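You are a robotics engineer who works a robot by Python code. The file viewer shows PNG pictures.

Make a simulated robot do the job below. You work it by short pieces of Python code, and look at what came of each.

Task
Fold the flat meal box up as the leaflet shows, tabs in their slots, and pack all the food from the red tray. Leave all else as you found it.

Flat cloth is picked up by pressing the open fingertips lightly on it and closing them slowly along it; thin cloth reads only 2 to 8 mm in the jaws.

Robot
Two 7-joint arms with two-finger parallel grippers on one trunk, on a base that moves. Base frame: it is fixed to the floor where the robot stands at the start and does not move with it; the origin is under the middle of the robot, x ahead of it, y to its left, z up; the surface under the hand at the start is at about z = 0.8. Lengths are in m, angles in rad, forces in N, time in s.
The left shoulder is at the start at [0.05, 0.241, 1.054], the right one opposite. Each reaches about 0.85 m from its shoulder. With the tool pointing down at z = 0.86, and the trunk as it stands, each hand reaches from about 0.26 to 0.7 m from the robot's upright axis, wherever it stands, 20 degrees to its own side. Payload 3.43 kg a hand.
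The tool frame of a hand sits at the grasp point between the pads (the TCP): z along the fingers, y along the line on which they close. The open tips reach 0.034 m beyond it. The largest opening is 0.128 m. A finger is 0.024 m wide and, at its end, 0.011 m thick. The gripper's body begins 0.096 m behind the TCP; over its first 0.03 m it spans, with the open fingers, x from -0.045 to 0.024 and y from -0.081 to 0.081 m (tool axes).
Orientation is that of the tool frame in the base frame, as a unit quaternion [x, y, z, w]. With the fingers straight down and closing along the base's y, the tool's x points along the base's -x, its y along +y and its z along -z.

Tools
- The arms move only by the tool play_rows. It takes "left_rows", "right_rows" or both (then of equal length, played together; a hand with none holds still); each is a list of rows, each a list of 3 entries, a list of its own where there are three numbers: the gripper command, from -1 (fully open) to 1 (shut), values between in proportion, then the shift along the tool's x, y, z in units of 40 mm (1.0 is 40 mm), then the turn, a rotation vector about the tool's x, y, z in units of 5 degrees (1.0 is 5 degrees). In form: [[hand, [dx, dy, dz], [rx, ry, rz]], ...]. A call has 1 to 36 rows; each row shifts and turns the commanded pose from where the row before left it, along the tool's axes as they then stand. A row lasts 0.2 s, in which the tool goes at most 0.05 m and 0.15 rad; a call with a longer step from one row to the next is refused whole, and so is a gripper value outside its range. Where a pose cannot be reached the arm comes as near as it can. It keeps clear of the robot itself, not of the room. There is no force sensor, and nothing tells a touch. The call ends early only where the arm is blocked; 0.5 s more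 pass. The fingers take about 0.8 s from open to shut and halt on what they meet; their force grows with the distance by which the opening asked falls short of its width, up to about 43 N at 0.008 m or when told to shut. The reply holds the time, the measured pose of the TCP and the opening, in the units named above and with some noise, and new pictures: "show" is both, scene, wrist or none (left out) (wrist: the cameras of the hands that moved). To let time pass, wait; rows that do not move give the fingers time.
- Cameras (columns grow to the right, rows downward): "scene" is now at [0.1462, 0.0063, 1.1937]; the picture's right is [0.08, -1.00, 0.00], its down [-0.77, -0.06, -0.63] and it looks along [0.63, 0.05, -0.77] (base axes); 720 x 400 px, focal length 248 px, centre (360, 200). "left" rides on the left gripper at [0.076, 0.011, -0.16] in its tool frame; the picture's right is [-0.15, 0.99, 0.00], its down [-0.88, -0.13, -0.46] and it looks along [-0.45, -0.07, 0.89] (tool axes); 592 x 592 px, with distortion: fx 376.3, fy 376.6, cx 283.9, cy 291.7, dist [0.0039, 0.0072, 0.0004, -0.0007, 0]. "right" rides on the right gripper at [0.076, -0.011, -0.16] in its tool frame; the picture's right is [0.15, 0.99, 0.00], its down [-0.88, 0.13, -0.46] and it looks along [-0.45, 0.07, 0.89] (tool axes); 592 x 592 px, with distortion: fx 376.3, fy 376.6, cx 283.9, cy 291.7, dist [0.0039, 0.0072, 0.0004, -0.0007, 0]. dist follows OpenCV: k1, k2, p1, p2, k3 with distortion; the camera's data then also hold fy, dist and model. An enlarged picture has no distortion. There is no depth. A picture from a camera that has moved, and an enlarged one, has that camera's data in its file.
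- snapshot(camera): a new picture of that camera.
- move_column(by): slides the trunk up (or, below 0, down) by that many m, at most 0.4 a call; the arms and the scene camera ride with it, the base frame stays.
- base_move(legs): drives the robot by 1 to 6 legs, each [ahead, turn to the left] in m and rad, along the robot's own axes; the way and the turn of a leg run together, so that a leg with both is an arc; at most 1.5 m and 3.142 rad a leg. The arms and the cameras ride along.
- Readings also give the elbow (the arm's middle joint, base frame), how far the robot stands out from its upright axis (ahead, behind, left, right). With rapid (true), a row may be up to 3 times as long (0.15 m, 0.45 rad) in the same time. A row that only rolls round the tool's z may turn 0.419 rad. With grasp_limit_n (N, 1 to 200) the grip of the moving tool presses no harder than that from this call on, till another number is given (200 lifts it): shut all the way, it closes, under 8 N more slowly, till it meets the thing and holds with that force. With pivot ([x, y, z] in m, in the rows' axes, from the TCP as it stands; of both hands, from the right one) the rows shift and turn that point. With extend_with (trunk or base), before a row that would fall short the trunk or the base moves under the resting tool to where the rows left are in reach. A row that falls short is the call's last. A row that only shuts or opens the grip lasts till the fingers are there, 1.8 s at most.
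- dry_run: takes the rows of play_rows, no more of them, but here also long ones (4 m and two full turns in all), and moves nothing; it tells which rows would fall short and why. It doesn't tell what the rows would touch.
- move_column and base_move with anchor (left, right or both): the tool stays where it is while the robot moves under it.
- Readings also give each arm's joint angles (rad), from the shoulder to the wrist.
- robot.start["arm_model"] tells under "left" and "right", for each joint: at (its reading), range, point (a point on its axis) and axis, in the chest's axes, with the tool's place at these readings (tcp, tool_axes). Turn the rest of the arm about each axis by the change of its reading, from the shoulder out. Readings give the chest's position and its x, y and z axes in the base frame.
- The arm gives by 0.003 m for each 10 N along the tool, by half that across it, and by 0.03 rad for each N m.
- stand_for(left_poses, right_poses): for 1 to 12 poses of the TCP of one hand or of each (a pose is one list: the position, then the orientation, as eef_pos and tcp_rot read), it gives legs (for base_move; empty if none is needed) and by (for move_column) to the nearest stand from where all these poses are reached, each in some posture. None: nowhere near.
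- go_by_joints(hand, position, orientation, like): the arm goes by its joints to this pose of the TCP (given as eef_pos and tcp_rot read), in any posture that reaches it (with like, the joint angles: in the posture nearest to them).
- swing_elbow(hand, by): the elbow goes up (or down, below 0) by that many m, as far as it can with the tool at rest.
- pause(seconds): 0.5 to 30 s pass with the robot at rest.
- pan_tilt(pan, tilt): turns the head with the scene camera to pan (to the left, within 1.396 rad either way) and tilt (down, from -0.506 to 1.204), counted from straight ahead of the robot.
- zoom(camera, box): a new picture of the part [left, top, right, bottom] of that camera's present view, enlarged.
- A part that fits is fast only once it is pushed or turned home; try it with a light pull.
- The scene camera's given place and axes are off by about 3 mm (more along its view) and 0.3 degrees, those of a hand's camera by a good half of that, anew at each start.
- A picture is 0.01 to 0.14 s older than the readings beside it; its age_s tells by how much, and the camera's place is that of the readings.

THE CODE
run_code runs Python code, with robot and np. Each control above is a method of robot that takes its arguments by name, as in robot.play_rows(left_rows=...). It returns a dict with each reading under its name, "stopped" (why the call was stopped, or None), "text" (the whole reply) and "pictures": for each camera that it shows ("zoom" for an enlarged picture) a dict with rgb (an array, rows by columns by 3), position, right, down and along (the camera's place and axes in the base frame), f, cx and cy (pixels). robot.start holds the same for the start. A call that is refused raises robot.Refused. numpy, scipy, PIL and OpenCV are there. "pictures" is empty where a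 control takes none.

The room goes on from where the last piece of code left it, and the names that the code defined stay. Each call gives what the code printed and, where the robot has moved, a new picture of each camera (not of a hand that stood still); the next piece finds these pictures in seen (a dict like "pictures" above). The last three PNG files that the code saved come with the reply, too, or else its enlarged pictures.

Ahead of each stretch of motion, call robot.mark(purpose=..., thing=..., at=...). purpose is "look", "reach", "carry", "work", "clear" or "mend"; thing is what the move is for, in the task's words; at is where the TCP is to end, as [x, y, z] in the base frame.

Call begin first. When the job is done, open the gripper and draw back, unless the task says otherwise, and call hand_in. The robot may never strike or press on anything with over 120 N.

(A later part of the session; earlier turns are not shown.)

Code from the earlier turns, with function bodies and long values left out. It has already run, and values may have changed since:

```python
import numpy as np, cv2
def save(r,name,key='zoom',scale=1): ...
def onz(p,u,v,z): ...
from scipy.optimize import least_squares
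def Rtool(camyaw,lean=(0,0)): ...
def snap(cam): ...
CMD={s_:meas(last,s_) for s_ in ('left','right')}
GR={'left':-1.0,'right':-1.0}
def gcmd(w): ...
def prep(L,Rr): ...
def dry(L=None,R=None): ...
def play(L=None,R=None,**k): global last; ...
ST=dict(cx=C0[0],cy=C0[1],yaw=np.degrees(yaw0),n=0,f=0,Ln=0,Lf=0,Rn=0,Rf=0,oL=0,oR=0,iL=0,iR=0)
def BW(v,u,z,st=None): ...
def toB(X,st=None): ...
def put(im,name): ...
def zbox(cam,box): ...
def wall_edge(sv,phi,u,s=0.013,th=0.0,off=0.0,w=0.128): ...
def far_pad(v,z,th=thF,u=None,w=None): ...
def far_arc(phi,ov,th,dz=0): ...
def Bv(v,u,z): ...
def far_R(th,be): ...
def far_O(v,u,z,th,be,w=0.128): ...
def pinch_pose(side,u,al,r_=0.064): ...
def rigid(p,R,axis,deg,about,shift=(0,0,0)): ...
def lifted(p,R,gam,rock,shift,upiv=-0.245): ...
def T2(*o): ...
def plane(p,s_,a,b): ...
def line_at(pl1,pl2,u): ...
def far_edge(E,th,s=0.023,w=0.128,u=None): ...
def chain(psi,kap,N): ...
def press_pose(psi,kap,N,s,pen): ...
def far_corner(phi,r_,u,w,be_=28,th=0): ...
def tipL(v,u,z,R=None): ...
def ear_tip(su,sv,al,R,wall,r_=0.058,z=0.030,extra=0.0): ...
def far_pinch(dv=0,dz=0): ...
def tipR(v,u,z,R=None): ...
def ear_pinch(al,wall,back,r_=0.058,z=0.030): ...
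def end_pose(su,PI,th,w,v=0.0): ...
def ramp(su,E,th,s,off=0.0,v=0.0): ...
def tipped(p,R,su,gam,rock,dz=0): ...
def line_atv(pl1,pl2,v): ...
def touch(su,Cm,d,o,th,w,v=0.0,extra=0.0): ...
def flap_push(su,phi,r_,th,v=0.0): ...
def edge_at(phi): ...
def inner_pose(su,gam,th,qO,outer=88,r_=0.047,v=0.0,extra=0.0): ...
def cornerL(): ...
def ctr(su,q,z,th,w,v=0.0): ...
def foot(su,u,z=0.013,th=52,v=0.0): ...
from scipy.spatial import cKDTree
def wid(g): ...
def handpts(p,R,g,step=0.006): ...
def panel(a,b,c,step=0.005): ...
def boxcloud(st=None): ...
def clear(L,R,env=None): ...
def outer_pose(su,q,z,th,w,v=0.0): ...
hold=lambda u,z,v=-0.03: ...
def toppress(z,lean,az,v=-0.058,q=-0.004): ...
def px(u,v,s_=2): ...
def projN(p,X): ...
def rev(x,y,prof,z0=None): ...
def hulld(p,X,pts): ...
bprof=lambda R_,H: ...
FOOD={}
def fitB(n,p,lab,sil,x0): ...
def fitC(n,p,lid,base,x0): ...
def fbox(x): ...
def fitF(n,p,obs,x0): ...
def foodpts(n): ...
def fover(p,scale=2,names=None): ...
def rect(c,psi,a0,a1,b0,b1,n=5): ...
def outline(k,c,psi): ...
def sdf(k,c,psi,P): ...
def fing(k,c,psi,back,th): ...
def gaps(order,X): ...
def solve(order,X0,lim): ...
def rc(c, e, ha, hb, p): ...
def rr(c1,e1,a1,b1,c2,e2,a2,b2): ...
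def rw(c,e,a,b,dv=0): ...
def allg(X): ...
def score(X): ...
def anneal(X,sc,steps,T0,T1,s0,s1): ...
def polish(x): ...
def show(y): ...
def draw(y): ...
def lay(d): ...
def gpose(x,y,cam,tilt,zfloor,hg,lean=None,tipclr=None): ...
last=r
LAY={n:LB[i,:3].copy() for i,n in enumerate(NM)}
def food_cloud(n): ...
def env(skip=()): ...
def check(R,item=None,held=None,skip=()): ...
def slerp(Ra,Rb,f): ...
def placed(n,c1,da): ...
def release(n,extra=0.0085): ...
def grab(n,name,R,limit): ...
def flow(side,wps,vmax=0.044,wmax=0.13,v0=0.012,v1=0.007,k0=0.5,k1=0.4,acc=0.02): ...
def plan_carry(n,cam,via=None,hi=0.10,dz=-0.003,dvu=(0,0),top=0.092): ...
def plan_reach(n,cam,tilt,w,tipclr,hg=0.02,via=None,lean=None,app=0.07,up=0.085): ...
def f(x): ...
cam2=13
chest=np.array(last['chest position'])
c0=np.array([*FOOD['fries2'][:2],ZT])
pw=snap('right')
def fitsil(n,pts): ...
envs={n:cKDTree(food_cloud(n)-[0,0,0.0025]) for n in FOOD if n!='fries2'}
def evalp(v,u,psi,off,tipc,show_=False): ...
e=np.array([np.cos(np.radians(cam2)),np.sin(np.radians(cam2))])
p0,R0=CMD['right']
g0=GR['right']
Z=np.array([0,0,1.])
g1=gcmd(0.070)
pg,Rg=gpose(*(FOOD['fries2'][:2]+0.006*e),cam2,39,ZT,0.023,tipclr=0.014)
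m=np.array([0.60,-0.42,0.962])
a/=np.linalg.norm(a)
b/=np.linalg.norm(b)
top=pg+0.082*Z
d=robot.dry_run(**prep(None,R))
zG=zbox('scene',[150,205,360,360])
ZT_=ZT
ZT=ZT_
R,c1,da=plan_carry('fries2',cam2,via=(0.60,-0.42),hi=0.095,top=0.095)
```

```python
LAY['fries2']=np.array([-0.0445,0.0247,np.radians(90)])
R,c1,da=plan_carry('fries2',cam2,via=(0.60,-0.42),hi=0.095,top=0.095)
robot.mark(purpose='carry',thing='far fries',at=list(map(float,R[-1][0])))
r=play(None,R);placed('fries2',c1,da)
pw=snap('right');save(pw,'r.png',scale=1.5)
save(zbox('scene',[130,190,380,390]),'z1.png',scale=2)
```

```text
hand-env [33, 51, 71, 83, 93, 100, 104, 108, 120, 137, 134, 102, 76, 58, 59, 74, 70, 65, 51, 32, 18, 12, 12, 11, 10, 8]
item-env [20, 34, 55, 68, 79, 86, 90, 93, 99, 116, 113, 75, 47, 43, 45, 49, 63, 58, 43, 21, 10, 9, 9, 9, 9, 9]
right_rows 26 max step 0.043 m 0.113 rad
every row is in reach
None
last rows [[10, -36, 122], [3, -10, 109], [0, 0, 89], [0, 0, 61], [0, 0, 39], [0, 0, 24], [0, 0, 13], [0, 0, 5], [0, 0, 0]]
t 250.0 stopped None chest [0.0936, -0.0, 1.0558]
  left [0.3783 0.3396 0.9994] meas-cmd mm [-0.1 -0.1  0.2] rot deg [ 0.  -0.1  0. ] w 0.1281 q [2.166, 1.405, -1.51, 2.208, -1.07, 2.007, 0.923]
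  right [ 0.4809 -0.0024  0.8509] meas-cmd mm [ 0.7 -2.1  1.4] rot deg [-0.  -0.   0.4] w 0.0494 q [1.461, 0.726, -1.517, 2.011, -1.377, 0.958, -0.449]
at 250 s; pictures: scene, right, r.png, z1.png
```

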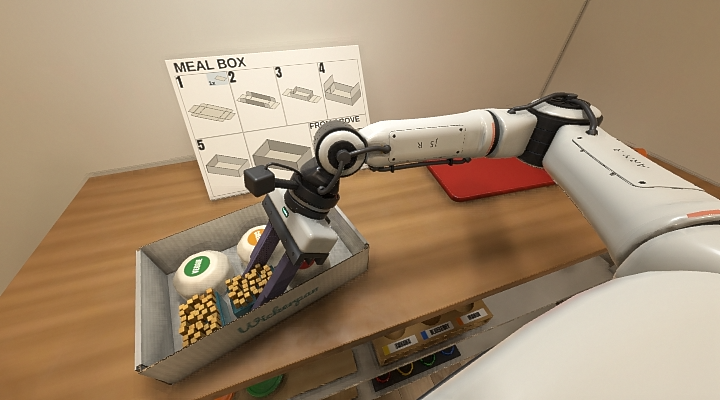

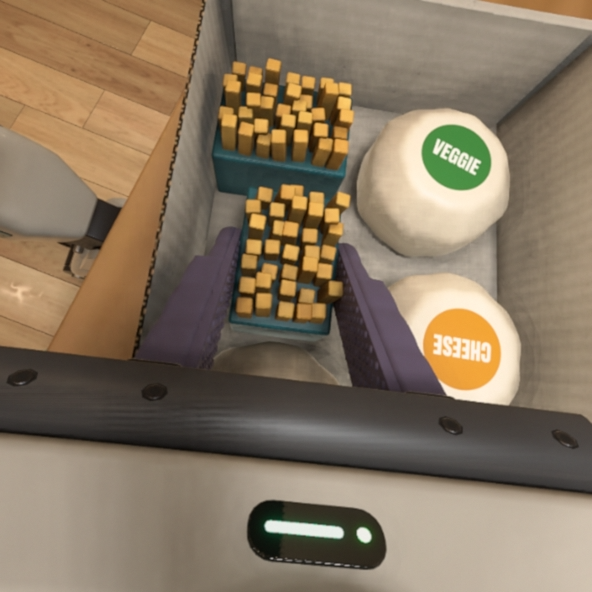

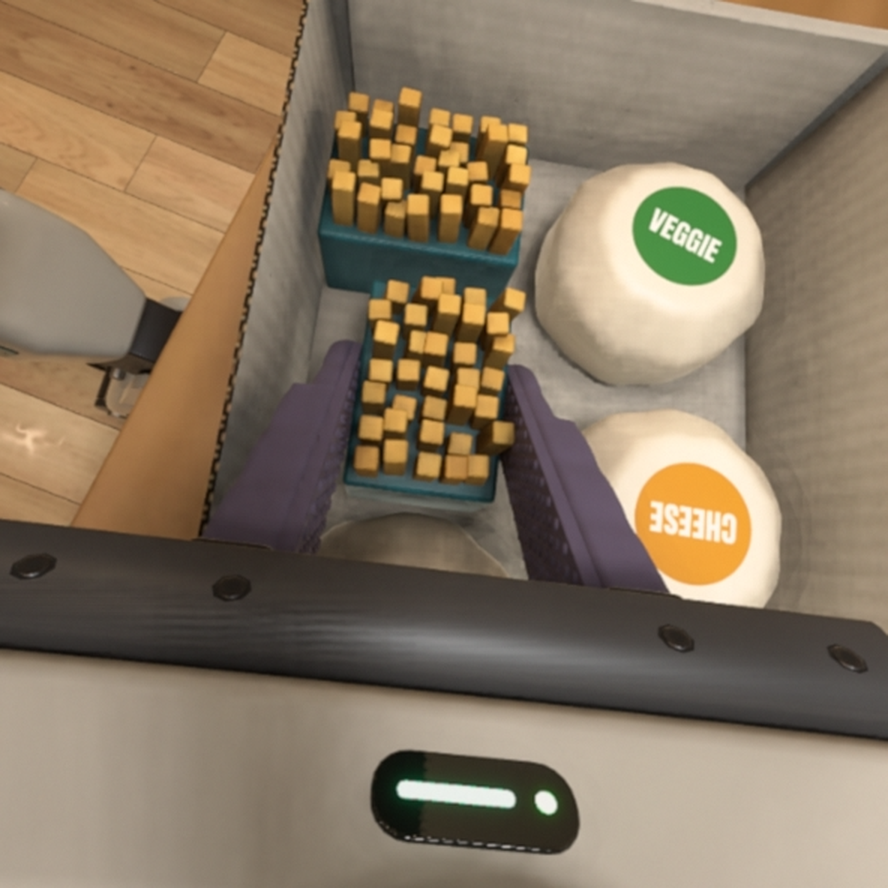

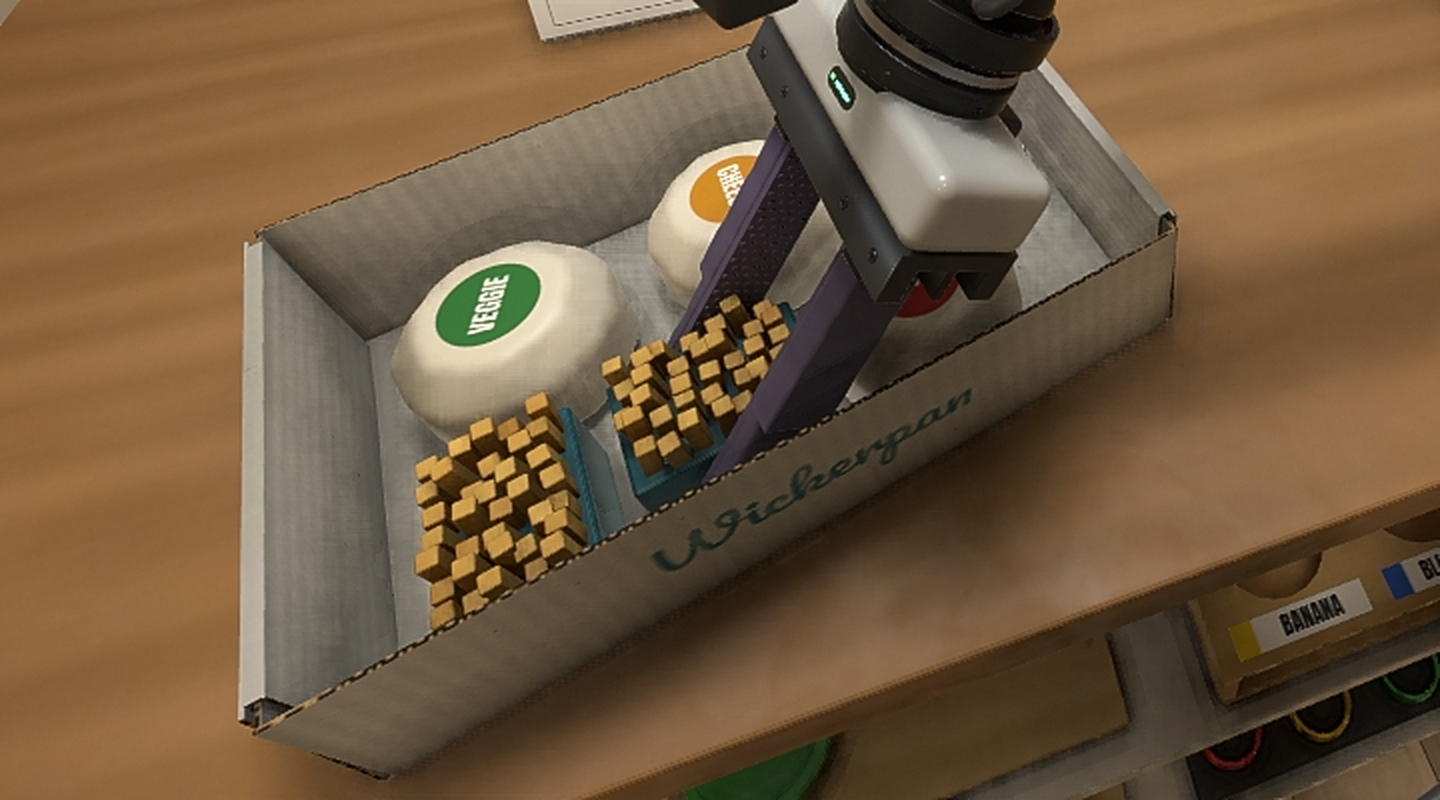

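```python
p0,R0=CMD['right'];g0=gcmd(last['right_width']+0.007);Z=np.array([0,0,1.])
pe=np.array([0.42,-0.30,1.0]);Re=Rtool(20)
GR['right']=g0
R=flow('right',[(p0+0.085*Z,R0,g0),(p0+np.array([-0.01,-0.05,0.118]),slerp(R0,Re,0.15),g0-0.1),(pe,Re,-1)],v1=0.012)
check(R,None);GR['right']=1
R=[(p0,R0,g0)]+R;print(dry(None,R))
robot.mark(purpose='clear',thing='far fries',at=list(map(float,pe)))
r=play(None,R,grasp_limit_n=200)
save(zbox('scene',[120,170,390,395]),'z1.png',scale=2)
save(zbox('scene',[128,325,190,380]),'z2.png',scale=1.5)
save(zbox('scene',[305,175,385,260]),'z3.png',scale=2)
```

```text
hand-env [3, 4, 17, 36, 50, 59, 66, 70, 66, 73, 88, 94, 96, 100, 105, 110]
right_rows 17 max step 0.033 m 0.127 rad
every row is in reach
None
t 254.1 stopped None chest [0.0945, 0.0003, 1.059]
  left [0.3783 0.3397 0.9992] meas-cmd mm [-0.1  0.   0. ] rot deg [0. 0. 0.] w 0.1281 q [2.162, 1.408, -1.513, 2.213, -1.075, 2.002, 0.922]
  right [ 0.4211 -0.3002  0.9999] meas-cmd mm [ 1.1 -0.2 -0.1] rot deg [-0.  0.  0.] w 0.1277 q [2.079, 1.213, -1.501, 2.114, -1.114, 1.93, 0.642]
at 254 s; pictures: scene, right, z1.png, z2.png, z3.png
```

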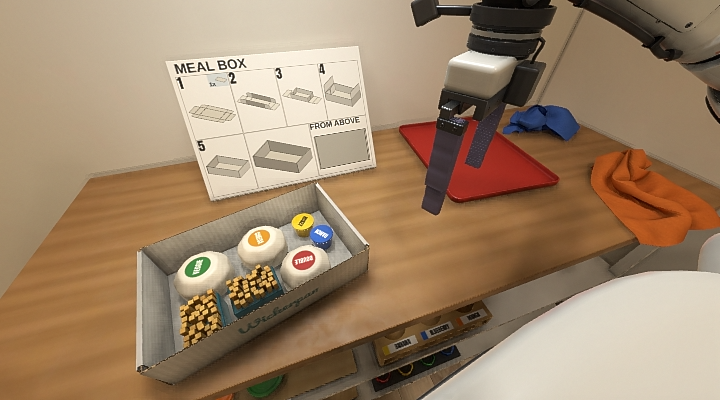

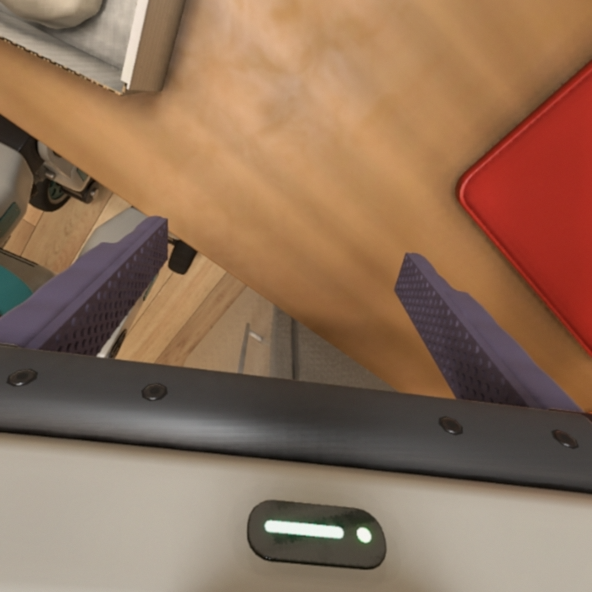

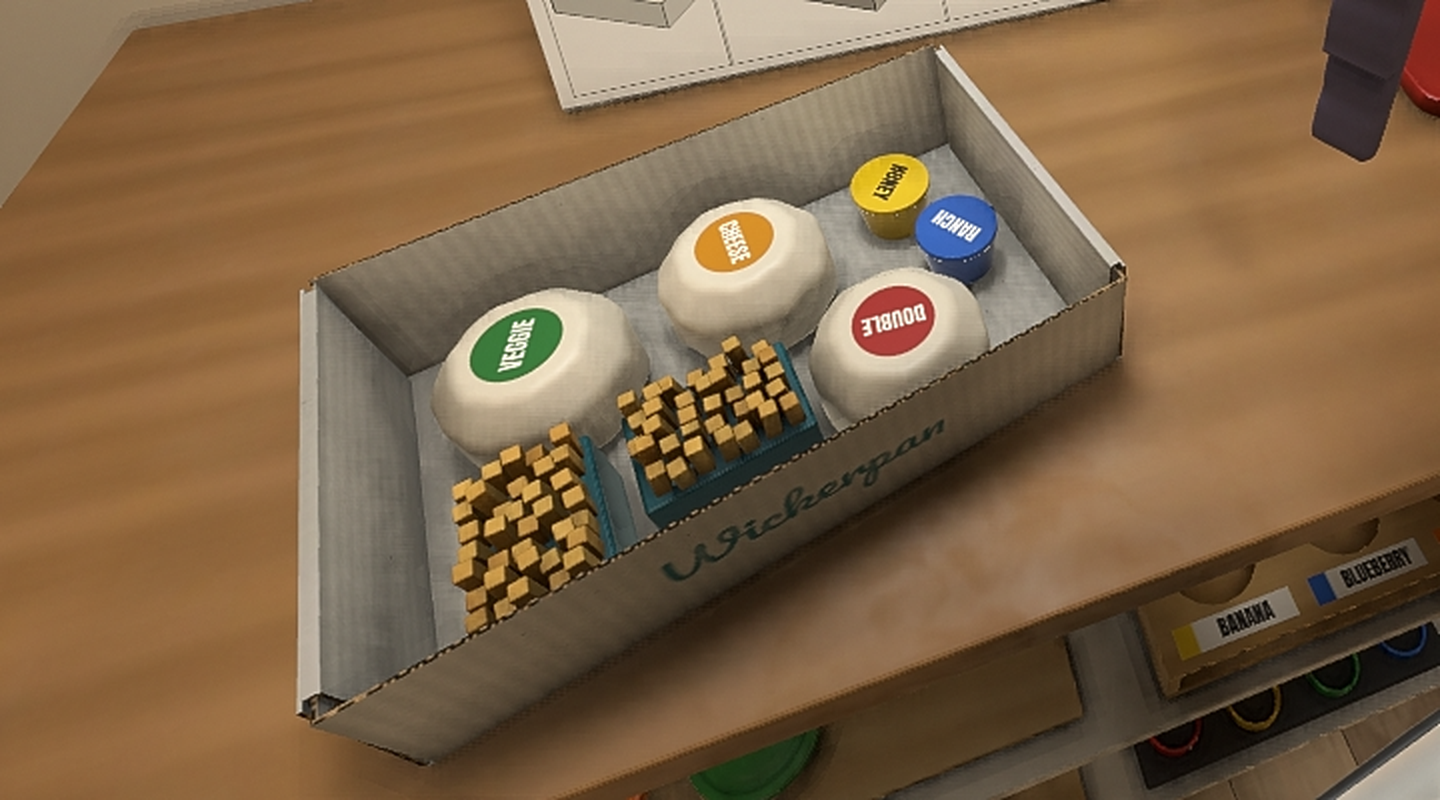

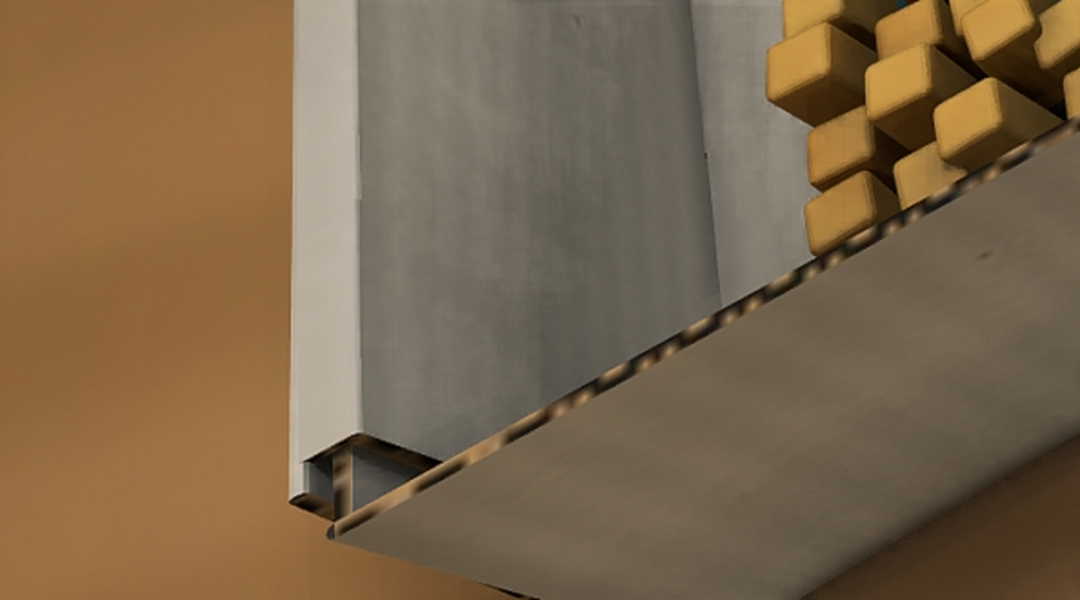

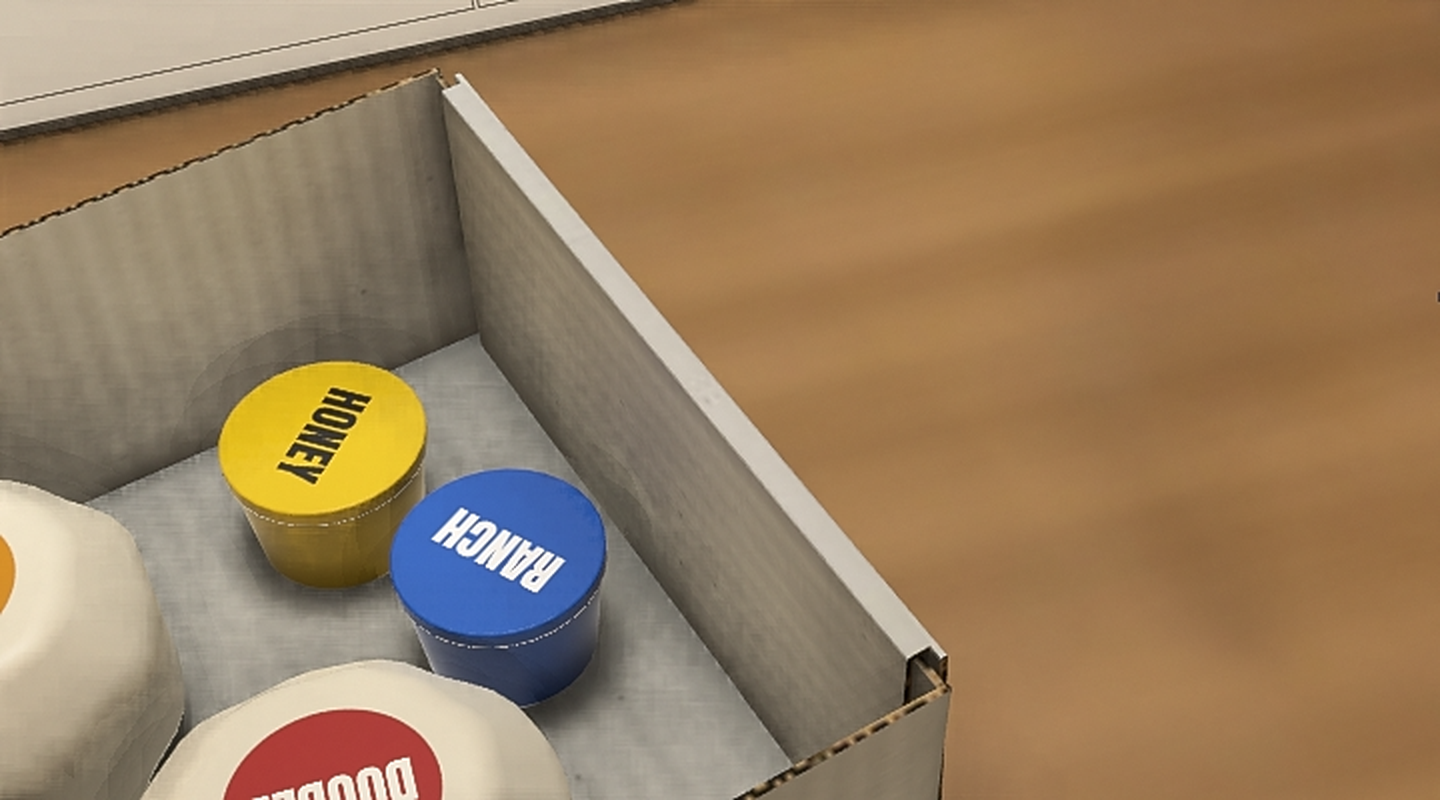

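Request:
hand_in()

```text
Handed in.
```

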